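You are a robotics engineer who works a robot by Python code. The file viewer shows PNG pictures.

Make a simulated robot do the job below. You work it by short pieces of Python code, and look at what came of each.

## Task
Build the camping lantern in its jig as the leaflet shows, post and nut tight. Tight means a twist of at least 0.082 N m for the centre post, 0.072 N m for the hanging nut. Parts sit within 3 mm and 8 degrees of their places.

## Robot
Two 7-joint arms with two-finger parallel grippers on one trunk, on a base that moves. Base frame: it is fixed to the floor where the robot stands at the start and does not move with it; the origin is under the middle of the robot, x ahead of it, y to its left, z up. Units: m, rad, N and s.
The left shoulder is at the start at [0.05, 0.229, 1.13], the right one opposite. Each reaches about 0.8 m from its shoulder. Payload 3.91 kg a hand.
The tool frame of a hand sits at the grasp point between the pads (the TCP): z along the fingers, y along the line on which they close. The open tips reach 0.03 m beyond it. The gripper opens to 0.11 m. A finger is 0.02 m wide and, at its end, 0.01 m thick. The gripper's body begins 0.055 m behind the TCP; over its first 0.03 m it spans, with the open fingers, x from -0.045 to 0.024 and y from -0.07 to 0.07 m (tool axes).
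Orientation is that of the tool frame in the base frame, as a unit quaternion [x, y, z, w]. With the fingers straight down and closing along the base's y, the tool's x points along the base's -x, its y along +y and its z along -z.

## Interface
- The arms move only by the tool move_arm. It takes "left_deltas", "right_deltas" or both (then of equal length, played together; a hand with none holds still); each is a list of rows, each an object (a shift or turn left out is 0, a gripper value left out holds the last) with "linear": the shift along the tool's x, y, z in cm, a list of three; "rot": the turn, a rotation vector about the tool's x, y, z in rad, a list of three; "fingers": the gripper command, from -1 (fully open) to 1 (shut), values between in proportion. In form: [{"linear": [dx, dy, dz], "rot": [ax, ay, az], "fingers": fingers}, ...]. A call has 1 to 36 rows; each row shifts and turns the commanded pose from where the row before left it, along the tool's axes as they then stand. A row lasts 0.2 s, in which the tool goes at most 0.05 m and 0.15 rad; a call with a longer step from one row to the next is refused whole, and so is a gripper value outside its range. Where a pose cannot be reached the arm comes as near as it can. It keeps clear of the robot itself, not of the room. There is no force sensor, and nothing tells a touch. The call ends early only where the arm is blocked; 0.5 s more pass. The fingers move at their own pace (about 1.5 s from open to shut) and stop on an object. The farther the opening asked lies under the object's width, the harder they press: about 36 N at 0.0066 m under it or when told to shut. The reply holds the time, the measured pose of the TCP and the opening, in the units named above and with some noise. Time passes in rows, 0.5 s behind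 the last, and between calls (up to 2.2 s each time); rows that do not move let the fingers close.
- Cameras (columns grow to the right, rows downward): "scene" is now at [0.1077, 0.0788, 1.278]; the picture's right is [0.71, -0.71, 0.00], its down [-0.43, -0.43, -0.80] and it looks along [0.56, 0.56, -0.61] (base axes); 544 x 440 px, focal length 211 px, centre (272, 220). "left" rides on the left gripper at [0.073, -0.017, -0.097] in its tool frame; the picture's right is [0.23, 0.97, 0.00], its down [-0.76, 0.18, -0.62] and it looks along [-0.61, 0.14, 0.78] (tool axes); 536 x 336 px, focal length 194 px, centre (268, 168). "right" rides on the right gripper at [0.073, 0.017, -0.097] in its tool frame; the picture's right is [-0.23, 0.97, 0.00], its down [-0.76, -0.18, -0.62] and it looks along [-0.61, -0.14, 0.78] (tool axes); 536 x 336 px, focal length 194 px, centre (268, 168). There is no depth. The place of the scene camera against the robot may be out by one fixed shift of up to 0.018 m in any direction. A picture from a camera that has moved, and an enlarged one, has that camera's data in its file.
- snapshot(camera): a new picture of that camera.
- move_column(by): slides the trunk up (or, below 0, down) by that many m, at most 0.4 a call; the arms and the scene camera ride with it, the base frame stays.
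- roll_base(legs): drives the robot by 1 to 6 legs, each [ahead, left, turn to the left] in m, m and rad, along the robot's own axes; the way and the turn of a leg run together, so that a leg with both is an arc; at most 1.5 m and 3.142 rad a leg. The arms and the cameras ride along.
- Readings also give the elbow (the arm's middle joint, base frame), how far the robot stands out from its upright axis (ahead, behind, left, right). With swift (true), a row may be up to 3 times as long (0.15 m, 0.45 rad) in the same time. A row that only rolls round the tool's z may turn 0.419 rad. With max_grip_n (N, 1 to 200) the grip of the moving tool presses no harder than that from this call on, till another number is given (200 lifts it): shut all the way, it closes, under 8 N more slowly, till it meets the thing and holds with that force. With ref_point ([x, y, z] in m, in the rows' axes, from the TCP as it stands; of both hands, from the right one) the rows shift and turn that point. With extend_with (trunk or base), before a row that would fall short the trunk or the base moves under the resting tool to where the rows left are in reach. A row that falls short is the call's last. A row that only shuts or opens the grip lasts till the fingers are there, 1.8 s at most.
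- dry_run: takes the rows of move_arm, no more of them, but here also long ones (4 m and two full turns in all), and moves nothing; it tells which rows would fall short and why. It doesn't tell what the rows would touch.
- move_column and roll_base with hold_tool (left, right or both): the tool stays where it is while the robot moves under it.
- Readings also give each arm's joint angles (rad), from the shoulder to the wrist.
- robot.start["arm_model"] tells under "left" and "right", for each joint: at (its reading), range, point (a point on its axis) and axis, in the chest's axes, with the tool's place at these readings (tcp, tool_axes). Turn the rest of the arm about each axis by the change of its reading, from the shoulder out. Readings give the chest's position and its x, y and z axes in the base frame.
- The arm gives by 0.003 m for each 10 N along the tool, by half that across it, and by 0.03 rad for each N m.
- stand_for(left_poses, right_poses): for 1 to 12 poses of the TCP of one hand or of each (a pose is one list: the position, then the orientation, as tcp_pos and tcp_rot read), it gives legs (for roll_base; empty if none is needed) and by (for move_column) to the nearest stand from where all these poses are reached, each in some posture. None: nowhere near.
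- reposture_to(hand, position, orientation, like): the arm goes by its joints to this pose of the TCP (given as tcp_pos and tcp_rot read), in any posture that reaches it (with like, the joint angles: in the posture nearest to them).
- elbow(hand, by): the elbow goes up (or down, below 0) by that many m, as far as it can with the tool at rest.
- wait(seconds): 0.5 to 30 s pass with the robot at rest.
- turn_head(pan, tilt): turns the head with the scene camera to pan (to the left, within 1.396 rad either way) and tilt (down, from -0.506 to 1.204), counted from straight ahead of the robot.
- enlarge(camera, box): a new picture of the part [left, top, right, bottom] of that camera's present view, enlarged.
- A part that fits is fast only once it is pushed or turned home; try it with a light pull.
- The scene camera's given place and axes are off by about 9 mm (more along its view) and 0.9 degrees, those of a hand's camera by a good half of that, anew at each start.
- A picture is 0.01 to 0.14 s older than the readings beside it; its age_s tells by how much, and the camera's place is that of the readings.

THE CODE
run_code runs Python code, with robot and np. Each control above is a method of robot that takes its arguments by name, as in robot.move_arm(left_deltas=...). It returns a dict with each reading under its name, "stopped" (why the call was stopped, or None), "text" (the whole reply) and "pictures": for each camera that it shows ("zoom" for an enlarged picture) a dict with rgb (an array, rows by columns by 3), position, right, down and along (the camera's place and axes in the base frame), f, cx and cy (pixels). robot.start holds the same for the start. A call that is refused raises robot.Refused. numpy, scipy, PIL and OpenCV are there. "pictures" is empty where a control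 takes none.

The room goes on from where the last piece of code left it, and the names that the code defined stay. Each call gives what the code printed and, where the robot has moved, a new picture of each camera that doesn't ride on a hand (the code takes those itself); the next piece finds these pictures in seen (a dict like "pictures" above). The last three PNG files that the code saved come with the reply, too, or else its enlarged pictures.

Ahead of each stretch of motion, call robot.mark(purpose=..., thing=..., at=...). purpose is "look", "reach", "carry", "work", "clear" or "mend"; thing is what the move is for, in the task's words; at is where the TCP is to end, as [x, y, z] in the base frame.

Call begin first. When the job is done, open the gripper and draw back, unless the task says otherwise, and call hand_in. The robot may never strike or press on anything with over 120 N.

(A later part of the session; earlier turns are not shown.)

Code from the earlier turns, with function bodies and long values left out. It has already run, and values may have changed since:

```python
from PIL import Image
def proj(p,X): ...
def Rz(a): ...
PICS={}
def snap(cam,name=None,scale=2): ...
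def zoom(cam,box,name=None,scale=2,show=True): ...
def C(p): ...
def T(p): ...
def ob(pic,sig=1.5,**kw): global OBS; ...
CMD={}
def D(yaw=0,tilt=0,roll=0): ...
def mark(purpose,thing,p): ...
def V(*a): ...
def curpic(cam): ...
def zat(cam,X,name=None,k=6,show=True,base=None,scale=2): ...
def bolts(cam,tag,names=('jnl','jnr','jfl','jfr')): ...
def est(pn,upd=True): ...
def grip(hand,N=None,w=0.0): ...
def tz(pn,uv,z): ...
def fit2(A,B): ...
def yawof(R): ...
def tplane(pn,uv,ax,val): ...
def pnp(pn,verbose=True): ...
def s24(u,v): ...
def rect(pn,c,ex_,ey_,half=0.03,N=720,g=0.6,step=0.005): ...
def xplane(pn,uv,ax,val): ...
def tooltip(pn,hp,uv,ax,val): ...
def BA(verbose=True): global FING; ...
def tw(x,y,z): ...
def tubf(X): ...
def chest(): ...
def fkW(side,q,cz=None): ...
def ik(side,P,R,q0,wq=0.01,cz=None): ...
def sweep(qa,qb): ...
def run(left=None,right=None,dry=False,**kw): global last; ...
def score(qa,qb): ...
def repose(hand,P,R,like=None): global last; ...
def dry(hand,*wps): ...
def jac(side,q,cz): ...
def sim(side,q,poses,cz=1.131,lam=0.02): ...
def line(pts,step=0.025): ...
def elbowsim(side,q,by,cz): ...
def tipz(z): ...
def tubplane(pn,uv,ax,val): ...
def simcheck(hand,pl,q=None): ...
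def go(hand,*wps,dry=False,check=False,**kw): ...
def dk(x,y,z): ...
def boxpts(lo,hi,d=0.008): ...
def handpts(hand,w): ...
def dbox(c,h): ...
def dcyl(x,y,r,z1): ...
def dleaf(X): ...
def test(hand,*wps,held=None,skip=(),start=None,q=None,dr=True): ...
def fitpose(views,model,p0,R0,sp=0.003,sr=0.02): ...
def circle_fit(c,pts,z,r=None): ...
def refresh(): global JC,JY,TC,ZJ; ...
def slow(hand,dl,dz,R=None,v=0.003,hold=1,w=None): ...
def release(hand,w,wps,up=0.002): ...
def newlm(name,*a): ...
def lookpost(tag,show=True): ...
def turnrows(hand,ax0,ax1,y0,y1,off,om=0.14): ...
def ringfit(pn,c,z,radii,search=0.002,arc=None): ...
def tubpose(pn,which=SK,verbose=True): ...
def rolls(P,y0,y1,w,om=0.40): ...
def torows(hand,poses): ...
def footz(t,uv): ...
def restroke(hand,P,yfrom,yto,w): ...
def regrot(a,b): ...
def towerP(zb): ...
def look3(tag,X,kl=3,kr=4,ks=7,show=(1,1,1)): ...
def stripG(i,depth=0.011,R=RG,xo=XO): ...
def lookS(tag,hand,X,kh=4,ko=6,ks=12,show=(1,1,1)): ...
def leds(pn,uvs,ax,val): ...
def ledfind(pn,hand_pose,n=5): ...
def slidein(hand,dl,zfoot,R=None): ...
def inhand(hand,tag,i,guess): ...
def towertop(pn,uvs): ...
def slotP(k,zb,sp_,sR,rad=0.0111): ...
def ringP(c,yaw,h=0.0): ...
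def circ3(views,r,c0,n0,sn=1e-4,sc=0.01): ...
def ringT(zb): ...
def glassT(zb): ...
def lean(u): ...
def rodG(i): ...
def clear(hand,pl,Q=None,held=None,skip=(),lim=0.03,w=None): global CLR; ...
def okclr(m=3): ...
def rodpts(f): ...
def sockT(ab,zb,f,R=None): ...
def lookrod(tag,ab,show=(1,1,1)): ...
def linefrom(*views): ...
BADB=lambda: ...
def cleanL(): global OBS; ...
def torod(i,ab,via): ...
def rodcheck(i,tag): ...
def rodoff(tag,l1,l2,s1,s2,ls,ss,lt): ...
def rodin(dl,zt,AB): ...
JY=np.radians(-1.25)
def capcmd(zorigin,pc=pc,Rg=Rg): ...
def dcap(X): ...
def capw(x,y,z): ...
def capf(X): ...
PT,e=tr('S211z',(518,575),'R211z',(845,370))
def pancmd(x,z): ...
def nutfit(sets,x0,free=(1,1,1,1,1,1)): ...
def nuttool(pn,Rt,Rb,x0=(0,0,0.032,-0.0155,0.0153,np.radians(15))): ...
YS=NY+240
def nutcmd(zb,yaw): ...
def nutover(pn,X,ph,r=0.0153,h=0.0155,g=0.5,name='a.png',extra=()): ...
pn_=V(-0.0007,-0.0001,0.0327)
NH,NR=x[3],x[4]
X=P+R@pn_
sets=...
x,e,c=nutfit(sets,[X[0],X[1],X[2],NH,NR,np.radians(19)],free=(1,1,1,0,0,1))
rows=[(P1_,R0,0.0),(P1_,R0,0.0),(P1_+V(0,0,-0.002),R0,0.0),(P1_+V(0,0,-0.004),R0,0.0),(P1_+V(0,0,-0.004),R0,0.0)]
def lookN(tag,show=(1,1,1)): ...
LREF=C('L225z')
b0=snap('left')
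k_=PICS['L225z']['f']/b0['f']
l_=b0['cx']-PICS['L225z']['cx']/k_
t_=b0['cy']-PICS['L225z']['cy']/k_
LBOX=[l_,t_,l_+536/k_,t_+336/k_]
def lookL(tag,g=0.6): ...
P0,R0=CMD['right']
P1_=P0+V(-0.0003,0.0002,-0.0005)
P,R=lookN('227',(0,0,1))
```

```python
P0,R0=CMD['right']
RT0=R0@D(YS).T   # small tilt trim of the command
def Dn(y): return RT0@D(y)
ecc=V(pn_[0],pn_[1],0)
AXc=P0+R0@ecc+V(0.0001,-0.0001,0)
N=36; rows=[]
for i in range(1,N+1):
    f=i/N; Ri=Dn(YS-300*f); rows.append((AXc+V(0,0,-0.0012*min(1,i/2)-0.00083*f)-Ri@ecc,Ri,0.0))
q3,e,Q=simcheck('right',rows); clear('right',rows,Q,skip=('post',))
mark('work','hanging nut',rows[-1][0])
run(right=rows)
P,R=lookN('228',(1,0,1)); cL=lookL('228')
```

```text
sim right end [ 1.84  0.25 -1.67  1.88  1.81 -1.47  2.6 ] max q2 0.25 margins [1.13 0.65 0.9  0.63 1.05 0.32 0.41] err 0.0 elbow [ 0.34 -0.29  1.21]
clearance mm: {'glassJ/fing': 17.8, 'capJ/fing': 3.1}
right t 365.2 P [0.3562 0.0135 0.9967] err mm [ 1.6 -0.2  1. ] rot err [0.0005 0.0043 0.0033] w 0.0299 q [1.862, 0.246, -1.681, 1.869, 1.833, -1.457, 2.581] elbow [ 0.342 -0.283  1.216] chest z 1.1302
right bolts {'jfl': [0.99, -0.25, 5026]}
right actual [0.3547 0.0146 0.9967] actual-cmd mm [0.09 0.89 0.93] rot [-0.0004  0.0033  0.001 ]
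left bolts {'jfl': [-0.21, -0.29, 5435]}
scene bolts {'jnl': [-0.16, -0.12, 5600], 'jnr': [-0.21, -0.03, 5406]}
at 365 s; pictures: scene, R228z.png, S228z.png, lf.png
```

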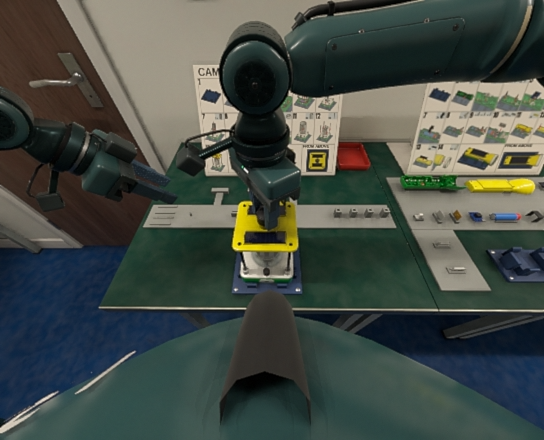

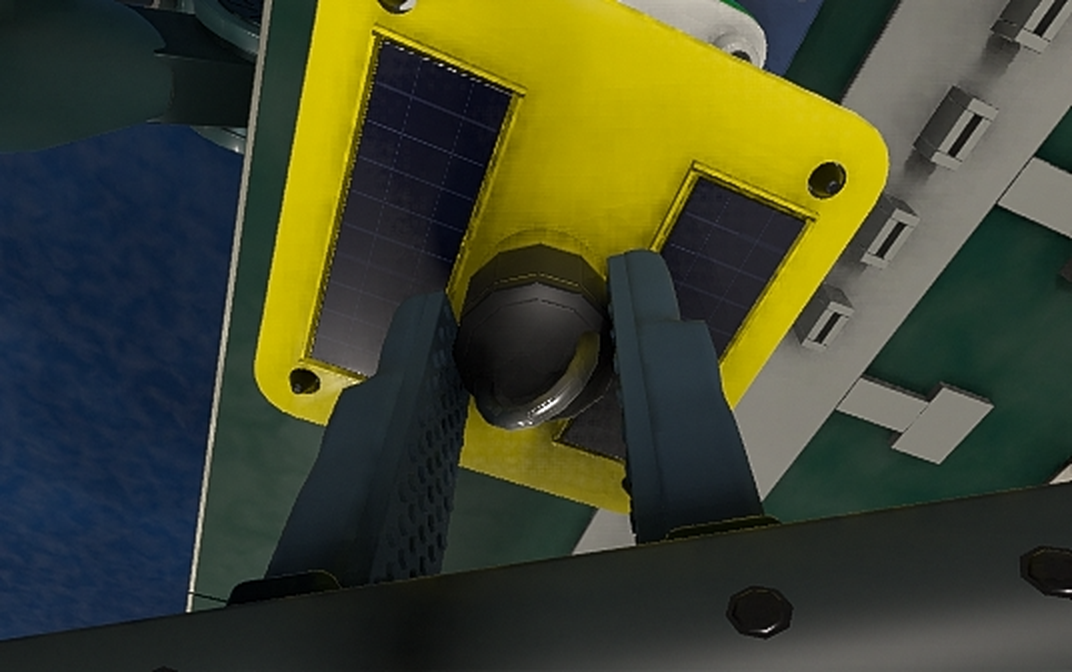

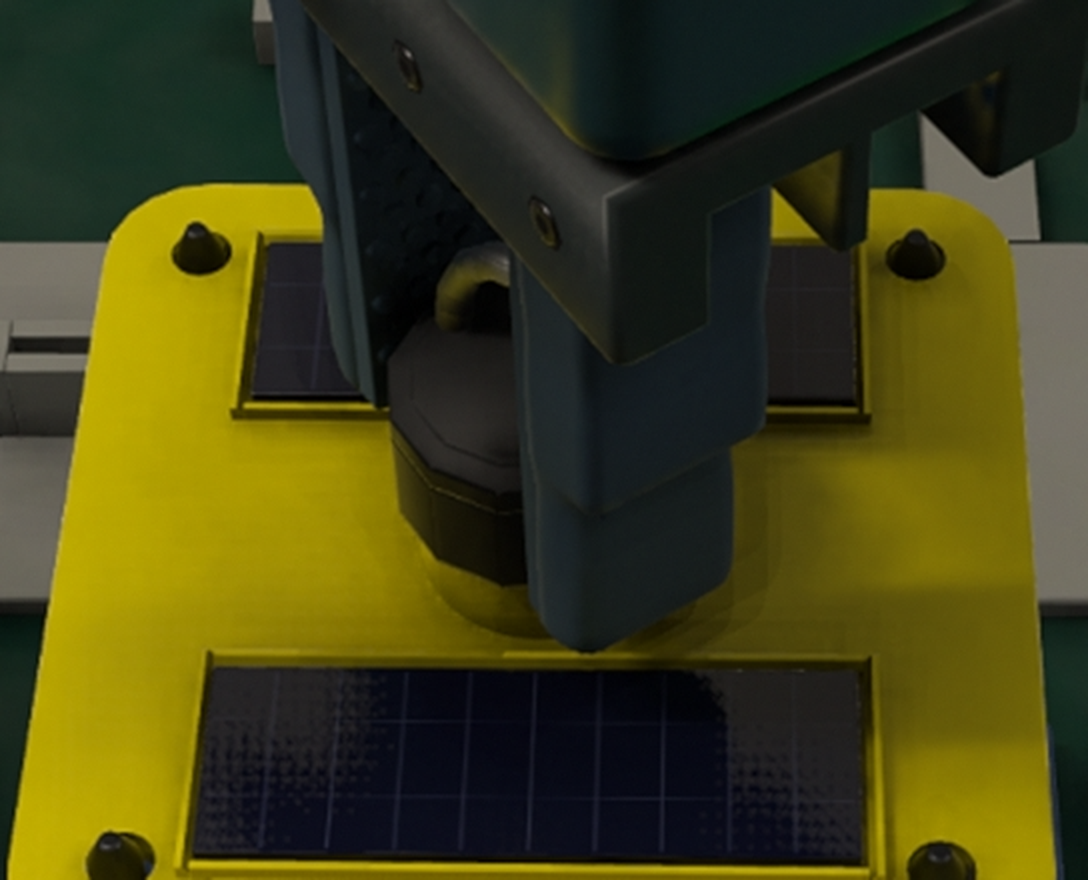

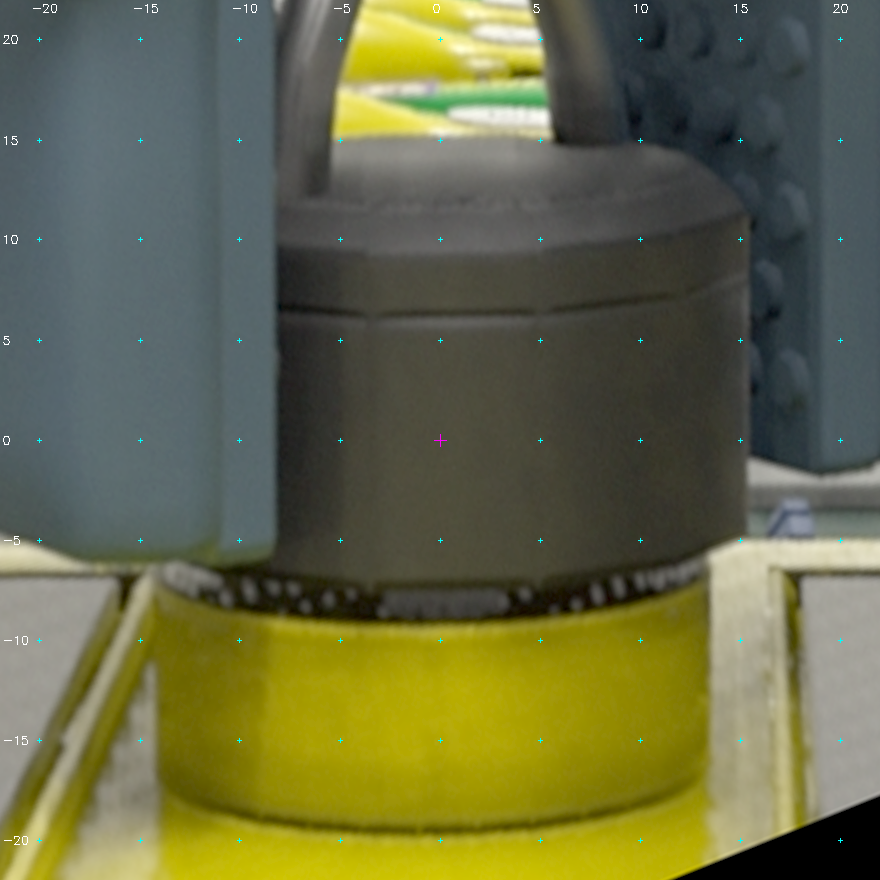

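```python
def rollsN(P,y0,y1,w,om=0.40):
    N=int(np.ceil(abs(np.radians(y1-y0))/om)); return [(P,Dn(y0+(y1-y0)*i/N),w) for i in range(1,N+1)]
def regrip(Pc,yfrom,yto,w=0.038):
    P0,R0=CMD['right']
    return [(P0,R0,w)]+([(Pc,R0,w)] if np.linalg.norm(Pc-P0)>1e-6 else [])+rollsN(Pc,yfrom,yto,w)+[(Pc,Dn(yto),w),(Pc,Dn(yto),0.0)]
YE=YS-300
PC=V(0.3552,0.0132,0.9962)
mark('work','hanging nut',PC)
run(right=regrip(PC,YE,YS),max_grip_n=8)
P,R=lookN('229',(1,0,0)); cL=lookL('229')
```

```text
right t 370.0 P [0.356  0.0132 0.9972] err mm [0.8 0.  1. ] rot err [0.002  0.003  0.0056] w 0.0305 q [1.6, 0.248, -1.442, 1.878, 1.641, -1.693, -2.616] elbow [ 0.356 -0.285  1.15 ] chest z 1.1369
right bolts {'jnl': [-0.35, -0.16, 4950]}
right actual [0.3551 0.0132 0.9974] actual-cmd mm [-0.1  -0.03  1.21] rot [0.0002 0.0029 0.0064]
left bolts {'jfl': [-0.14, -0.34, 5392]}
scene bolts {'jnl': [-0.05, -0.13, 5564], 'jnr': [-0.08, -0.09, 5461]}
at 370 s; pictures: scene, R229z.png, lf.png
```

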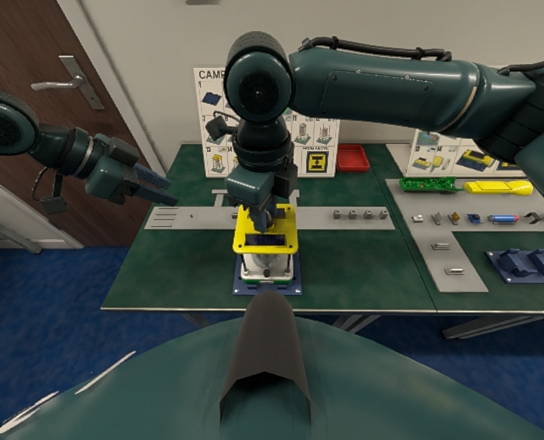

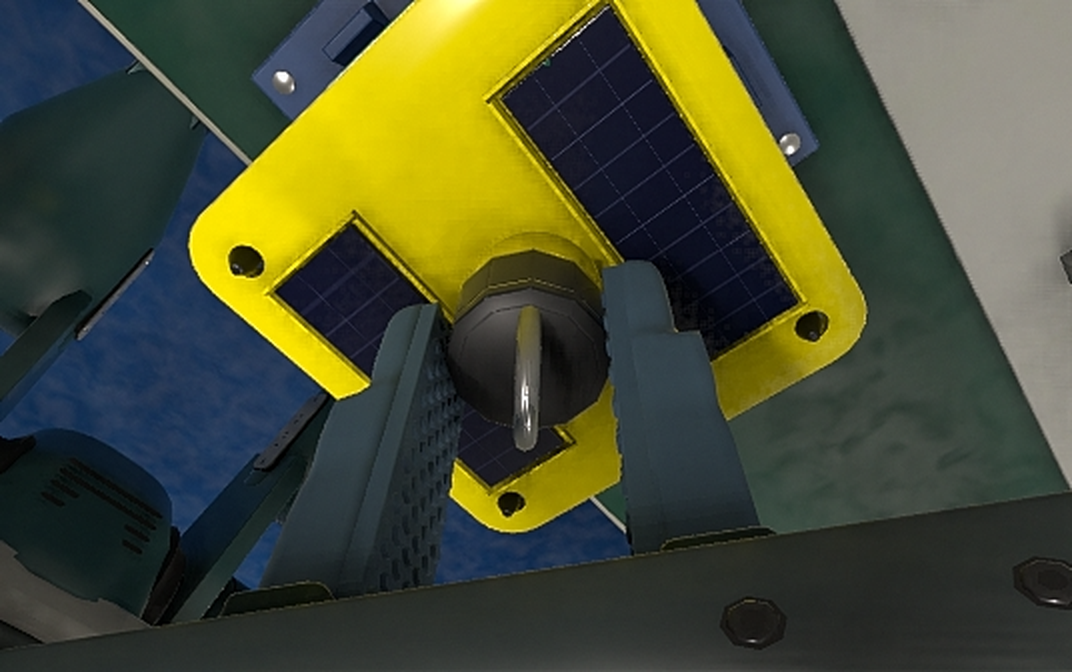

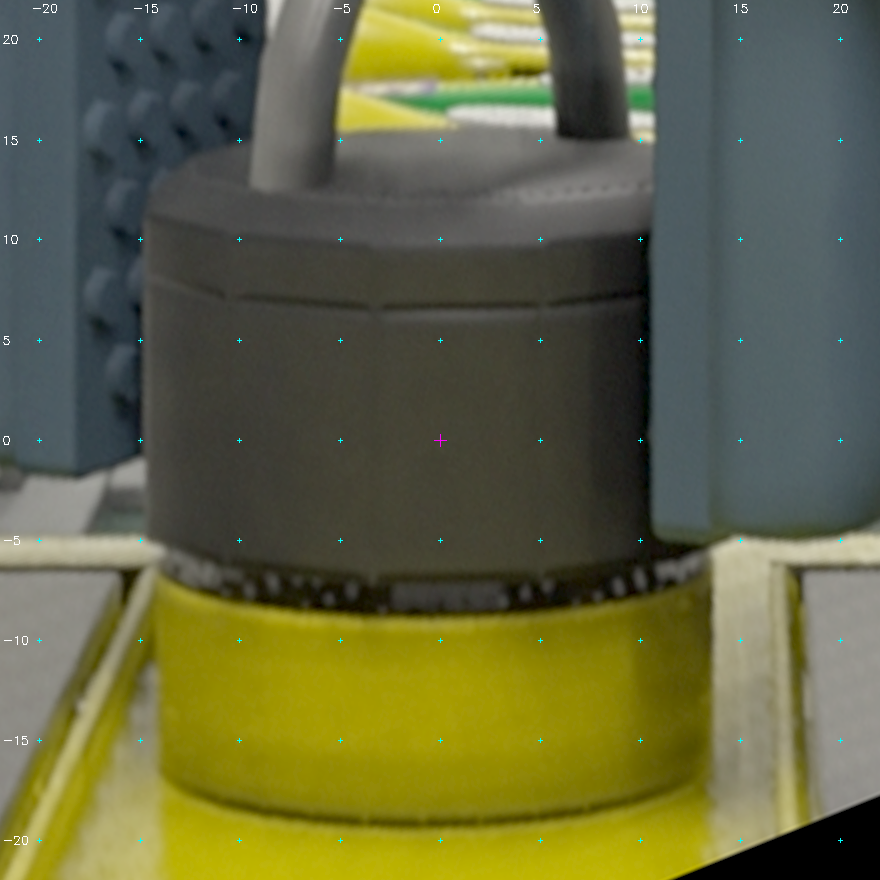

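```python
P2_=PC+V(0,0,-0.0006)
run(right=[(P2_,Dn(YS-4),0.0)]+rollsN(P2_,YS-4,YE,0.0,om=0.33))
P,R=lookN('230',(1,0,0)); cL=lookL('230')
```

```text
right t 373.9 P [0.3559 0.0131 0.9964] err mm [ 0.7 -0.1  0.8] rot err [-0.0008  0.0028  0.0014] w 0.0302 q [1.773, 0.253, -1.607, 1.873, 1.765, -1.527, 2.601] elbow [ 0.35  -0.288  1.195] chest z 1.1355
right bolts {'jfl': [0.5, 0.98, 5083]}
right actual [0.3551 0.0134 0.9959] actual-cmd mm [-0.06  0.2   0.33] rot [0.0008 0.0028 0.0011]
left bolts {'jfl': [-0.19, -0.4, 5419]}
scene bolts {'jnl': [-0.08, -0.22, 5607], 'jnr': [-0.1, -0.16, 5425]}
at 374 s; pictures: scene, R230z.png, lf.png
```

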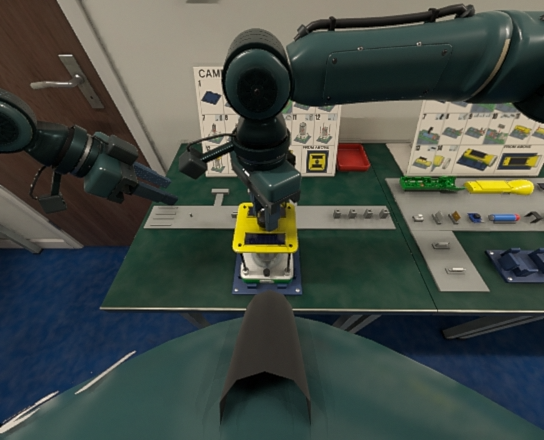

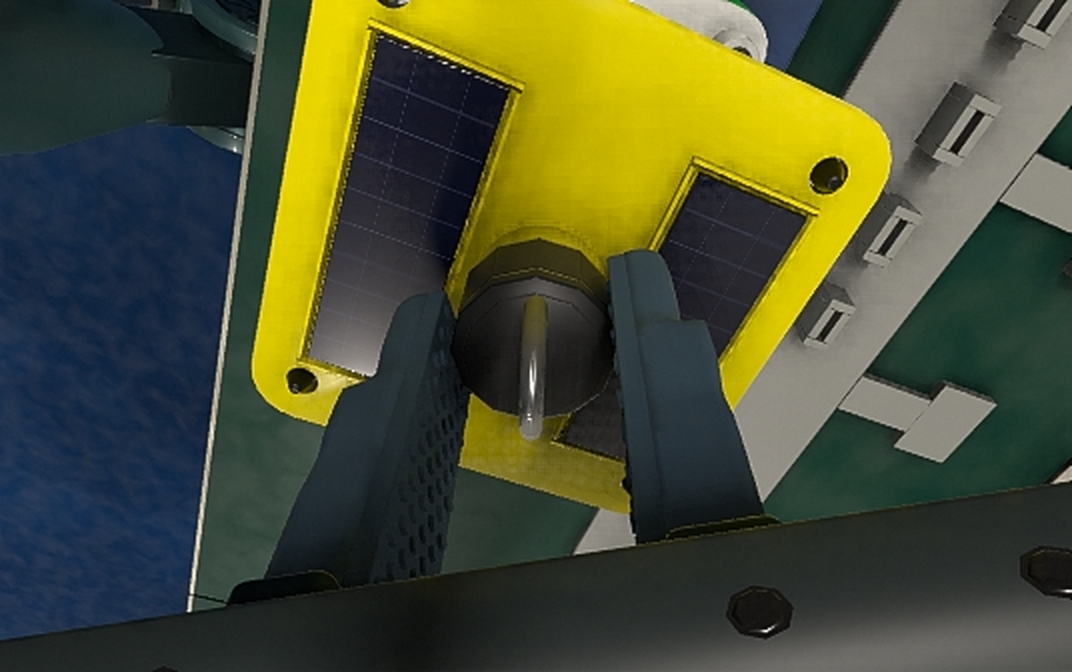

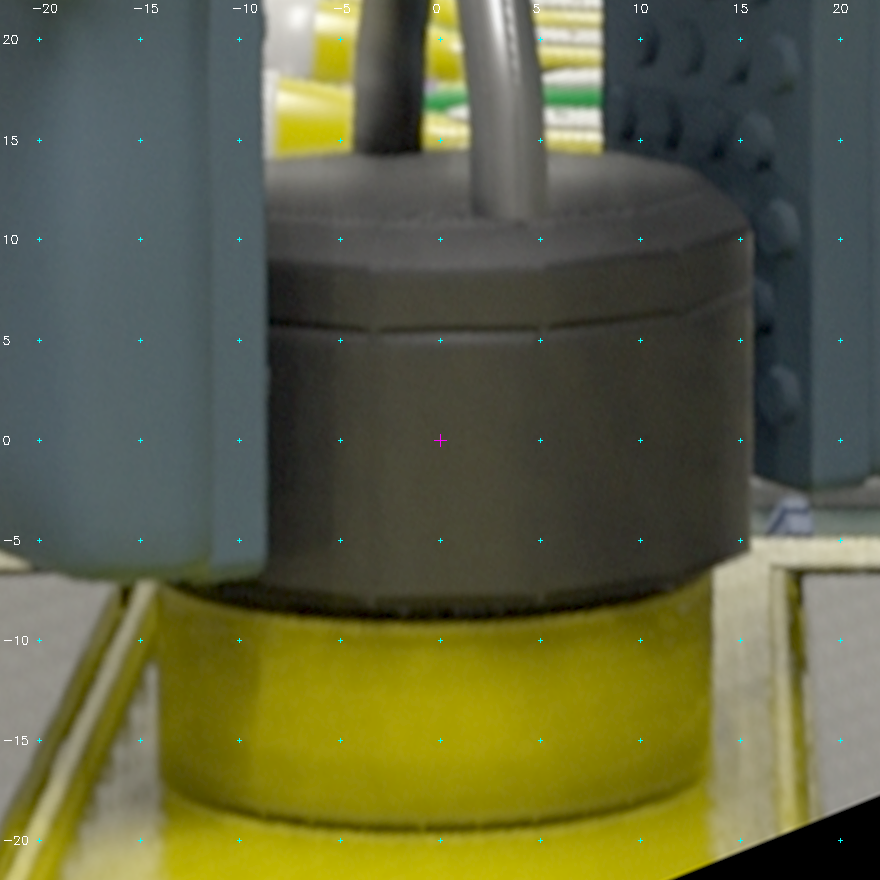

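```python
PC=V(0.3552,0.0132,0.9955)
mark('work','hanging nut',PC)
P2_=PC+V(0,0,-0.0006)
run(right=regrip(PC,YE,YS)+[(PC,Dn(YS),0.0)]+[(P2_,Dn(YS-4),0.0)]+rollsN(P2_,YS-4,YE,0.0,om=0.33),max_grip_n=6)
P,R=lookN('231',(1,0,0)); cL=lookL('231')
```

```text
right t 382.7 P [0.3574 0.013  0.9949] err mm [ 2.2 -0.2 -0. ] rot err [-0.0036  0.0025  0.0039] w 0.0304 q [1.772, 0.251, -1.609, 1.868, 1.763, -1.532, 2.594] elbow [ 0.347 -0.288  1.192] chest z 1.1355
right bolts {'jfl': [0.26, 0.62, 5050]}
right actual [0.3566 0.0134 0.9953] actual-cmd mm [1.42 0.19 0.38] rot [-0.0031  0.0054  0.0063]
left bolts {'jfl': [-0.31, -0.16, 5402]}
scene bolts {'jnl': [-0.13, -0.14, 5601], 'jnr': [-0.16, -0.1, 5448]}
at 383 s; pictures: scene, R231z.png, lf.png
```

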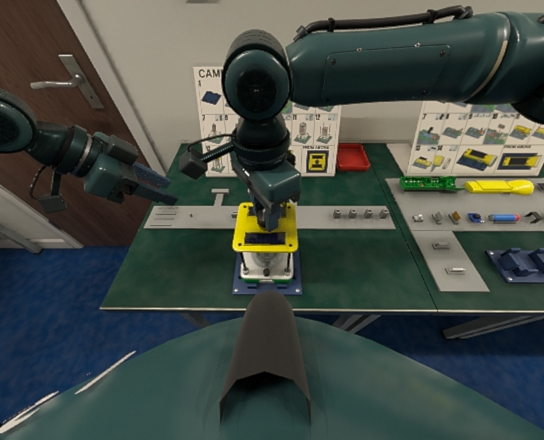

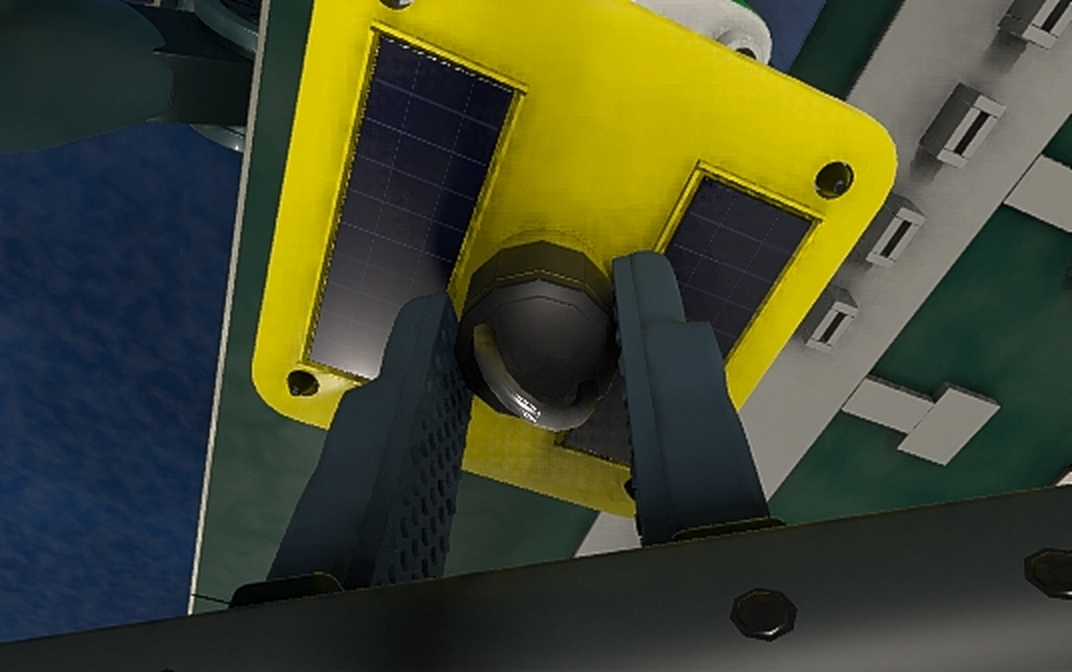

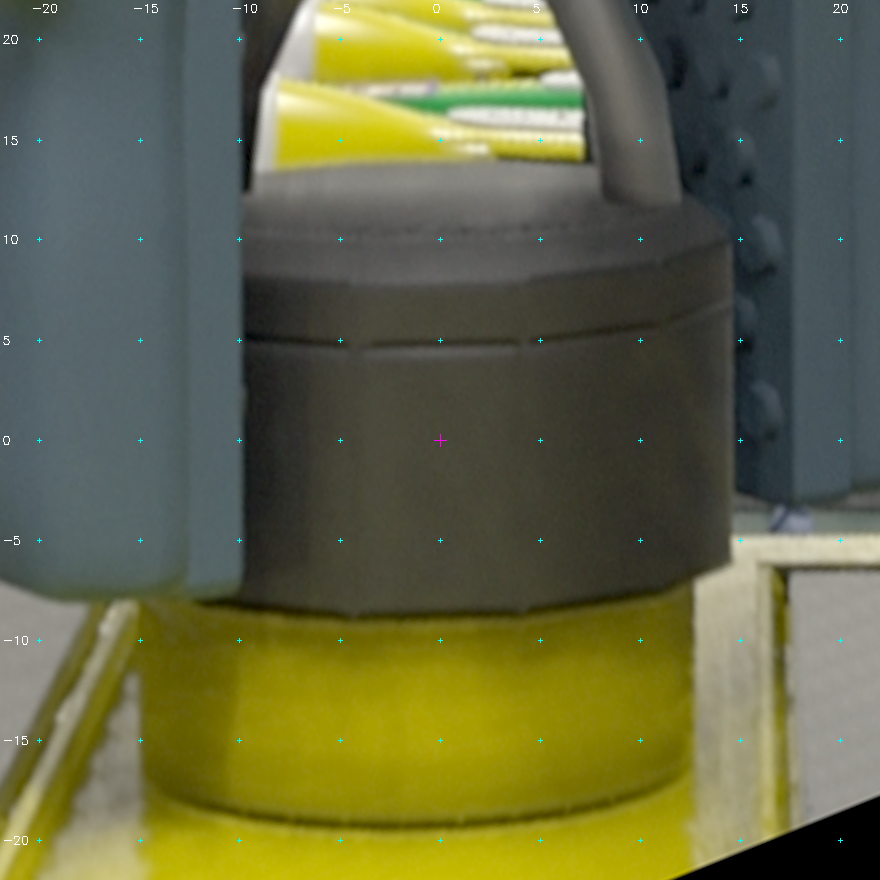

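```python
PC=V(0.3553,0.0132,0.9948)
Y4=YE+210
mark('work','hanging nut',PC)
run(right=regrip(PC,YE,Y4)+[(PC,Dn(Y4),0.0)]+rollsN(PC,Y4,Y4-75,0.0,om=0.22),max_grip_n=6)
P,R=lookN('232',(1,0,1)); cL=lookL('232')
```

```text
right t 388.3 P [0.3555 0.0137 0.9956] err mm [0.2 0.5 0.8] rot err [0.0011 0.0048 0.006 ] w 0.0304 q [1.653, 0.253, -1.501, 1.876, 1.676, -1.635, 0.258] elbow [ 0.353 -0.288  1.164] chest z 1.1378
right bolts {'jfr': [0.74, 0.18, 5097]}
right actual [0.3549 0.0139 0.9959] actual-cmd mm [-0.41  0.66  1.14] rot [0.0001 0.0038 0.0045]
left bolts {'jfl': [-0.2, -0.37, 5363]}
scene bolts {'jnl': [-0.12, -0.16, 5623], 'jnr': [-0.12, -0.13, 5415]}
at 388 s; pictures: scene, R232z.png, S232z.png, lf.png
```

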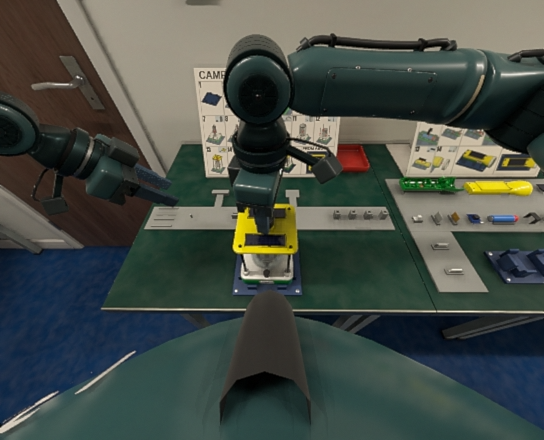

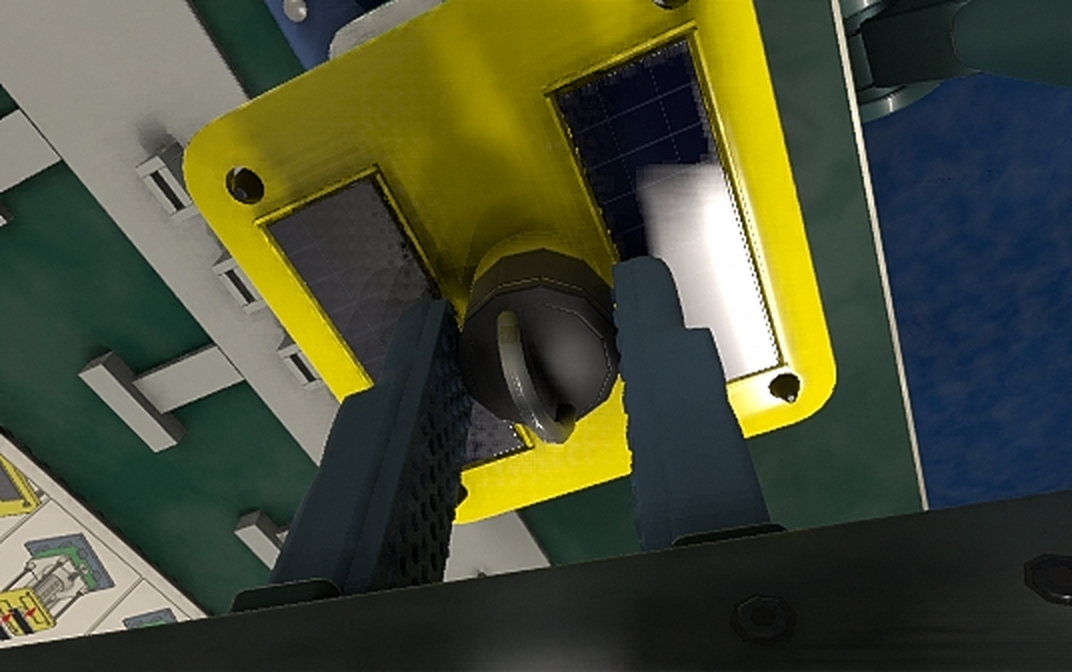

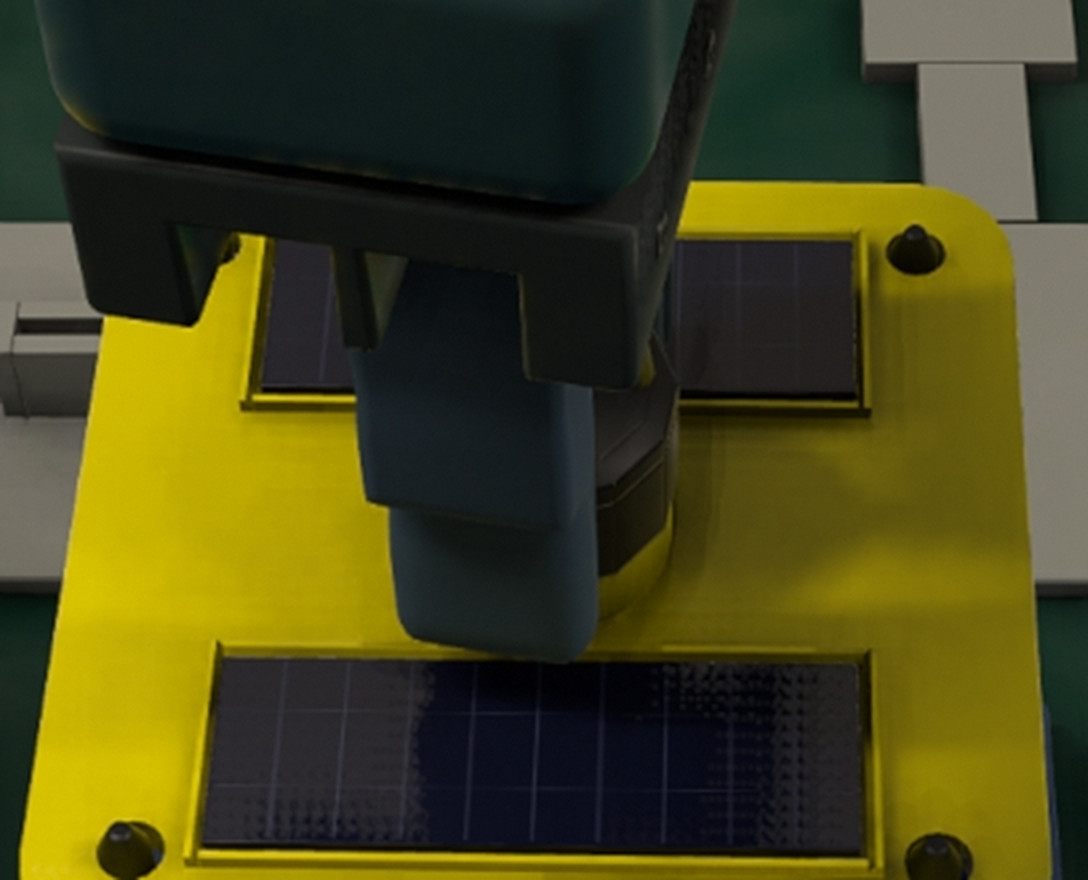

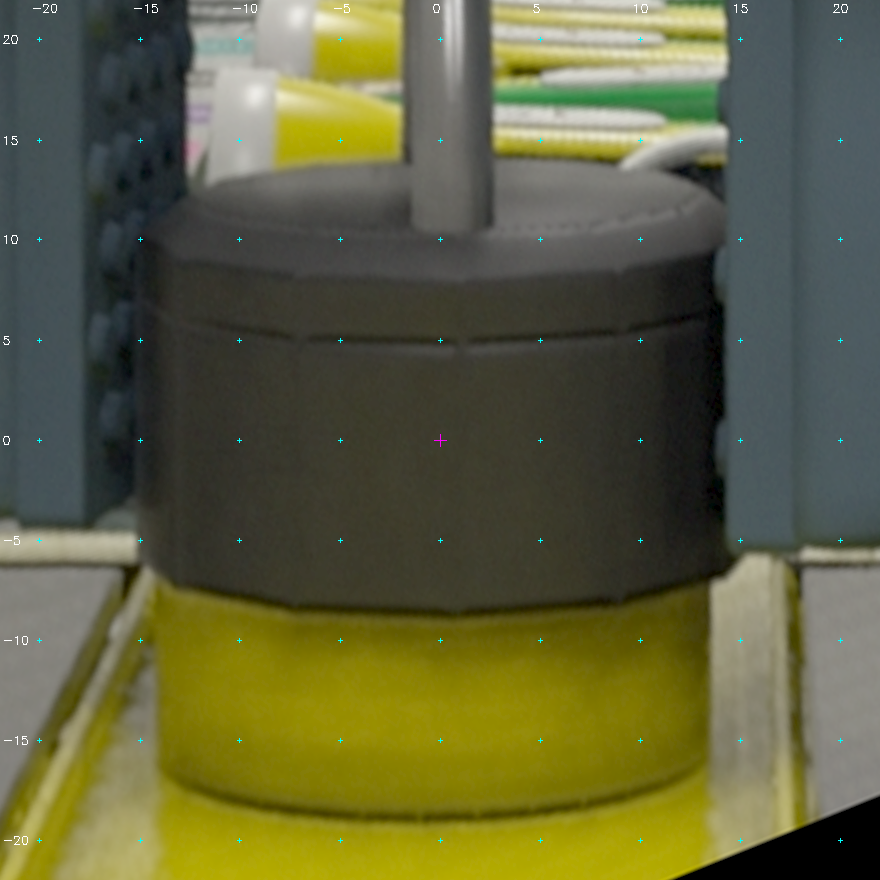

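```python
cT=T(snap('right')); u0=proj(cT,V(0,0,0.02)); NBOX=[u0[0]-67,u0[1]-42,u0[0]+67,u0[1]+42]
def nutpic(tag):
    z=zoom('right',NBOX,'N'+tag,show=False); b=snap('right'); BS[tag]=b
    im=rect(T('N'+tag),V(0,0,0.0328-0.0163),V(0,1,0),V(1,0,0),half=0.02,N=600,g=0.5,step=0.01); NI[tag]=im; return im
BS={};NI={}
nutpic('a')
Yc=Y4-75
run(right=rollsN(PC,Yc,Yc-20,0.0,om=0.12)); Yc-=20
nutpic('b'); P,R=lookN('233',(0,0,0)); cL=lookL('233')
Image.fromarray(np.hstack([NI['a'],NI['b']])).save('a.png')
```

```text
right t 389.3 P [0.3554 0.0134 0.9956] err mm [0.1 0.2 0.8] rot err [0.002  0.003  0.0024] w 0.0304 q [1.686, 0.257, -1.522, 1.876, 1.702, -1.611, 0.606] elbow [ 0.351 -0.288  1.17 ] chest z 1.1333
right bolts {}
right actual [0.3558 0.014  0.9955] actual-cmd mm [0.55 0.83 0.71] rot [0.0032 0.0037 0.0041]
left bolts {'jfl': [-0.16, -0.33, 5390]}
scene bolts {'jnl': [-0.14, -0.21, 5613], 'jnr': [-0.16, -0.18, 5427]}
at 389 s; pictures: scene, lf.png, a.png
```

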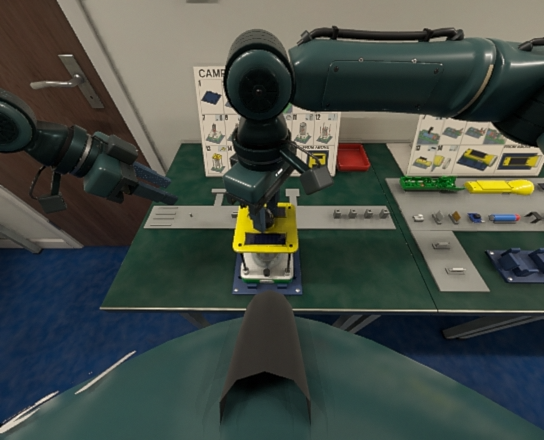

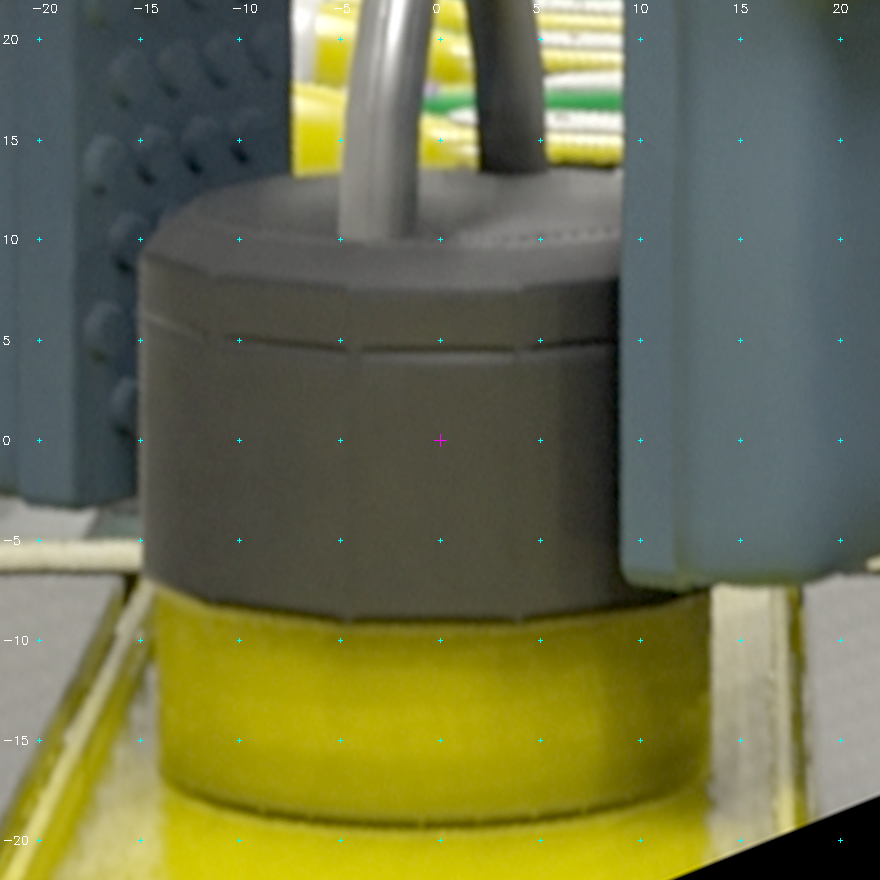

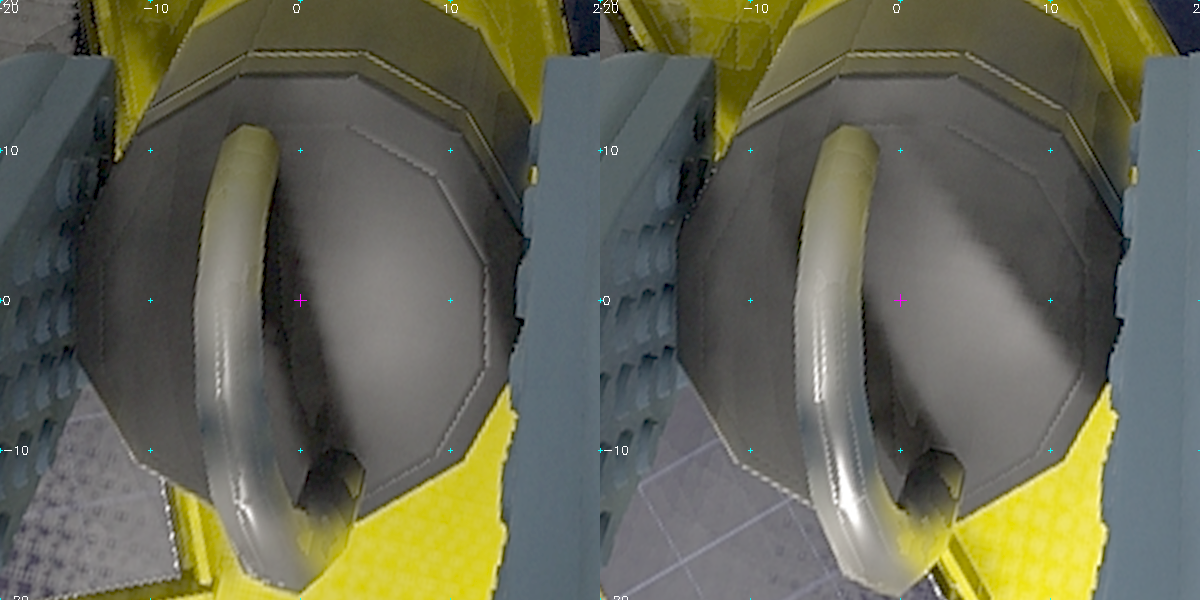

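```python
run(right=rollsN(PC,Yc,Yc-45,0.0,om=0.15)); Yc-=45
nutpic('c'); P,R=lookN('234',(0,0,0)); cL=lookL('234')
Image.fromarray(np.hstack([NI['b'],NI['c']])).save('a.png')
```

```text
right t 390.8 P [0.3555 0.0139 0.9953] err mm [0.2 0.7 0.5] rot err [0.0042 0.0048 0.0008] w 0.0304 q [1.702, 0.255, -1.539, 1.873, 1.714, -1.593, 1.388] elbow [ 0.352 -0.287  1.174] chest z 1.1333
right bolts {'jnl': [-0.08, 0.6, 5553], 'jnr': [-0.43, 0.44, 5017]}
right actual [0.3556 0.0139 0.9953] actual-cmd mm [0.31 0.68 0.48] rot [0.0028 0.0058 0.0045]
left bolts {'jfl': [-0.2, -0.31, 5397]}
scene bolts {'jnl': [-0.12, -0.2, 5590], 'jnr': [-0.14, -0.16, 5404]}
at 391 s; pictures: scene, lf.png, a.png
```

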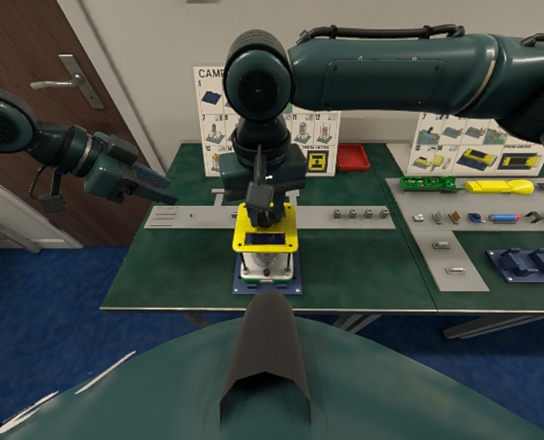

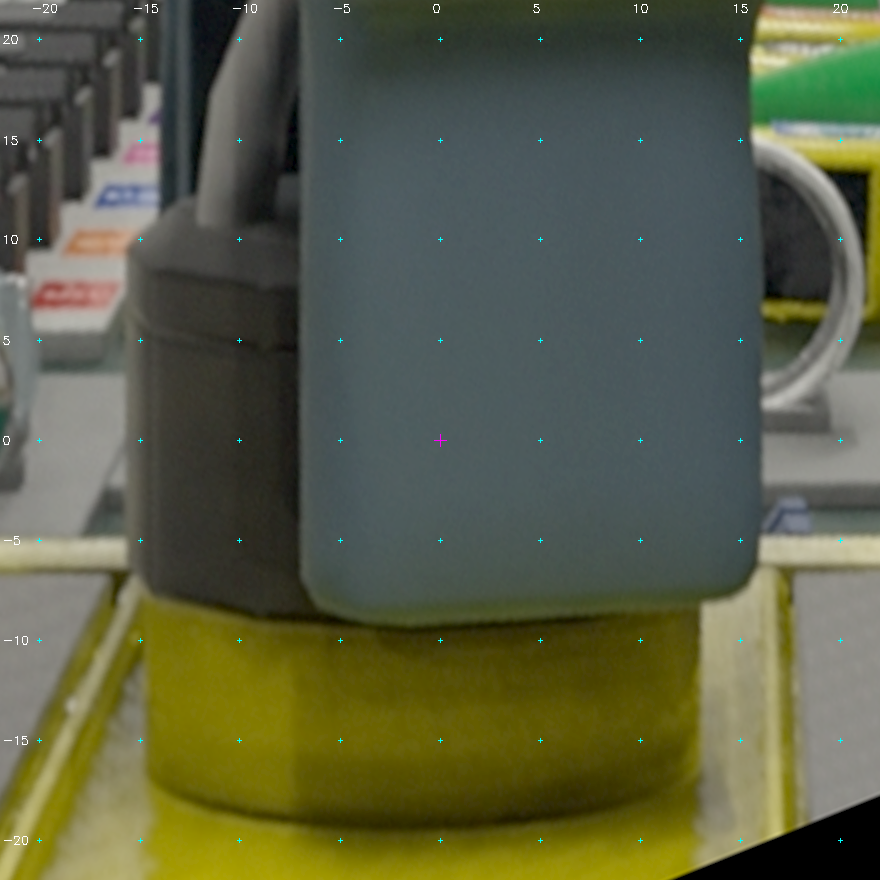

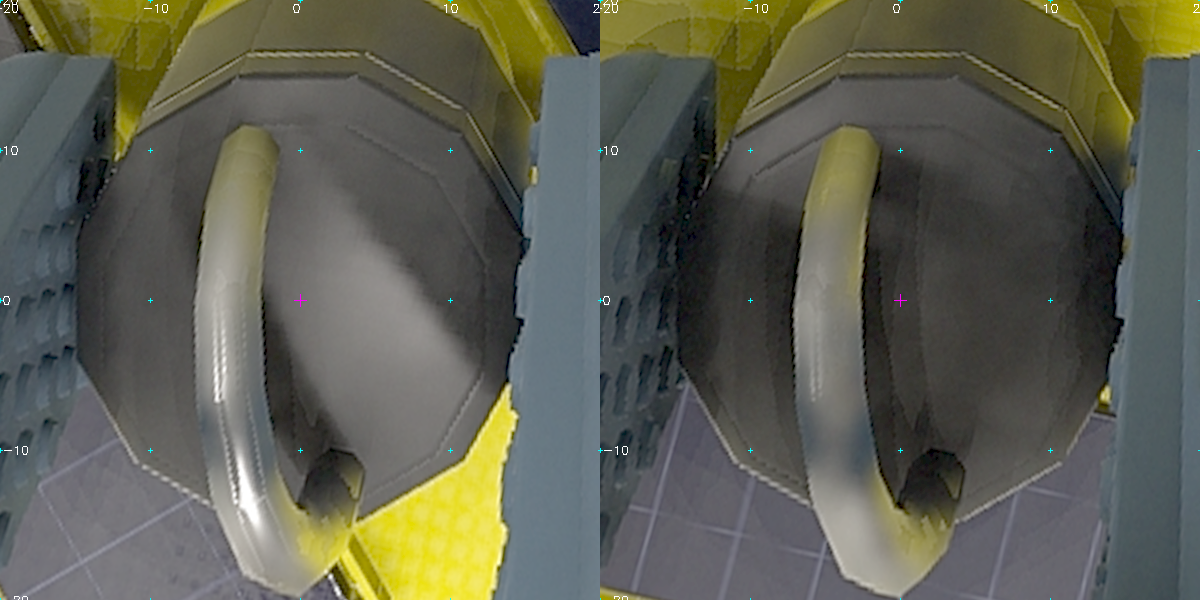

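```python
run(right=rollsN(PC,Yc,Yc-45,0.0,om=0.15)); Yc-=45
nutpic('d'); P,R=lookN('235',(0,0,1)); cL=lookL('235')
Image.fromarray(np.hstack([NI['c'],NI['d']])).save('a.png')
```

```text
right t 393.0 P [0.3535 0.0119 0.9951] err mm [-1.8 -1.3  0.3] rot err [0.002  0.003  0.0052] w 0.0304 q [1.74, 0.258, -1.587, 1.887, 1.735, -1.546, 2.175] elbow [ 0.349 -0.293  1.189] chest z 1.1374
right bolts {'jnr': [0.05, 0.24, 4937], 'jfl': [0.3, 0.06, 5050]}
right actual [0.354  0.0126 0.9953] actual-cmd mm [-1.32 -0.57  0.49] rot [0.0033 0.0025 0.004 ]
left bolts {'jfl': [-0.24, -0.26, 5408]}
scene bolts {'jnl': [-0.18, -0.13, 5613], 'jnr': [-0.23, -0.12, 5451]}
at 393 s; pictures: scene, S235z.png, lf.png, a.png
```

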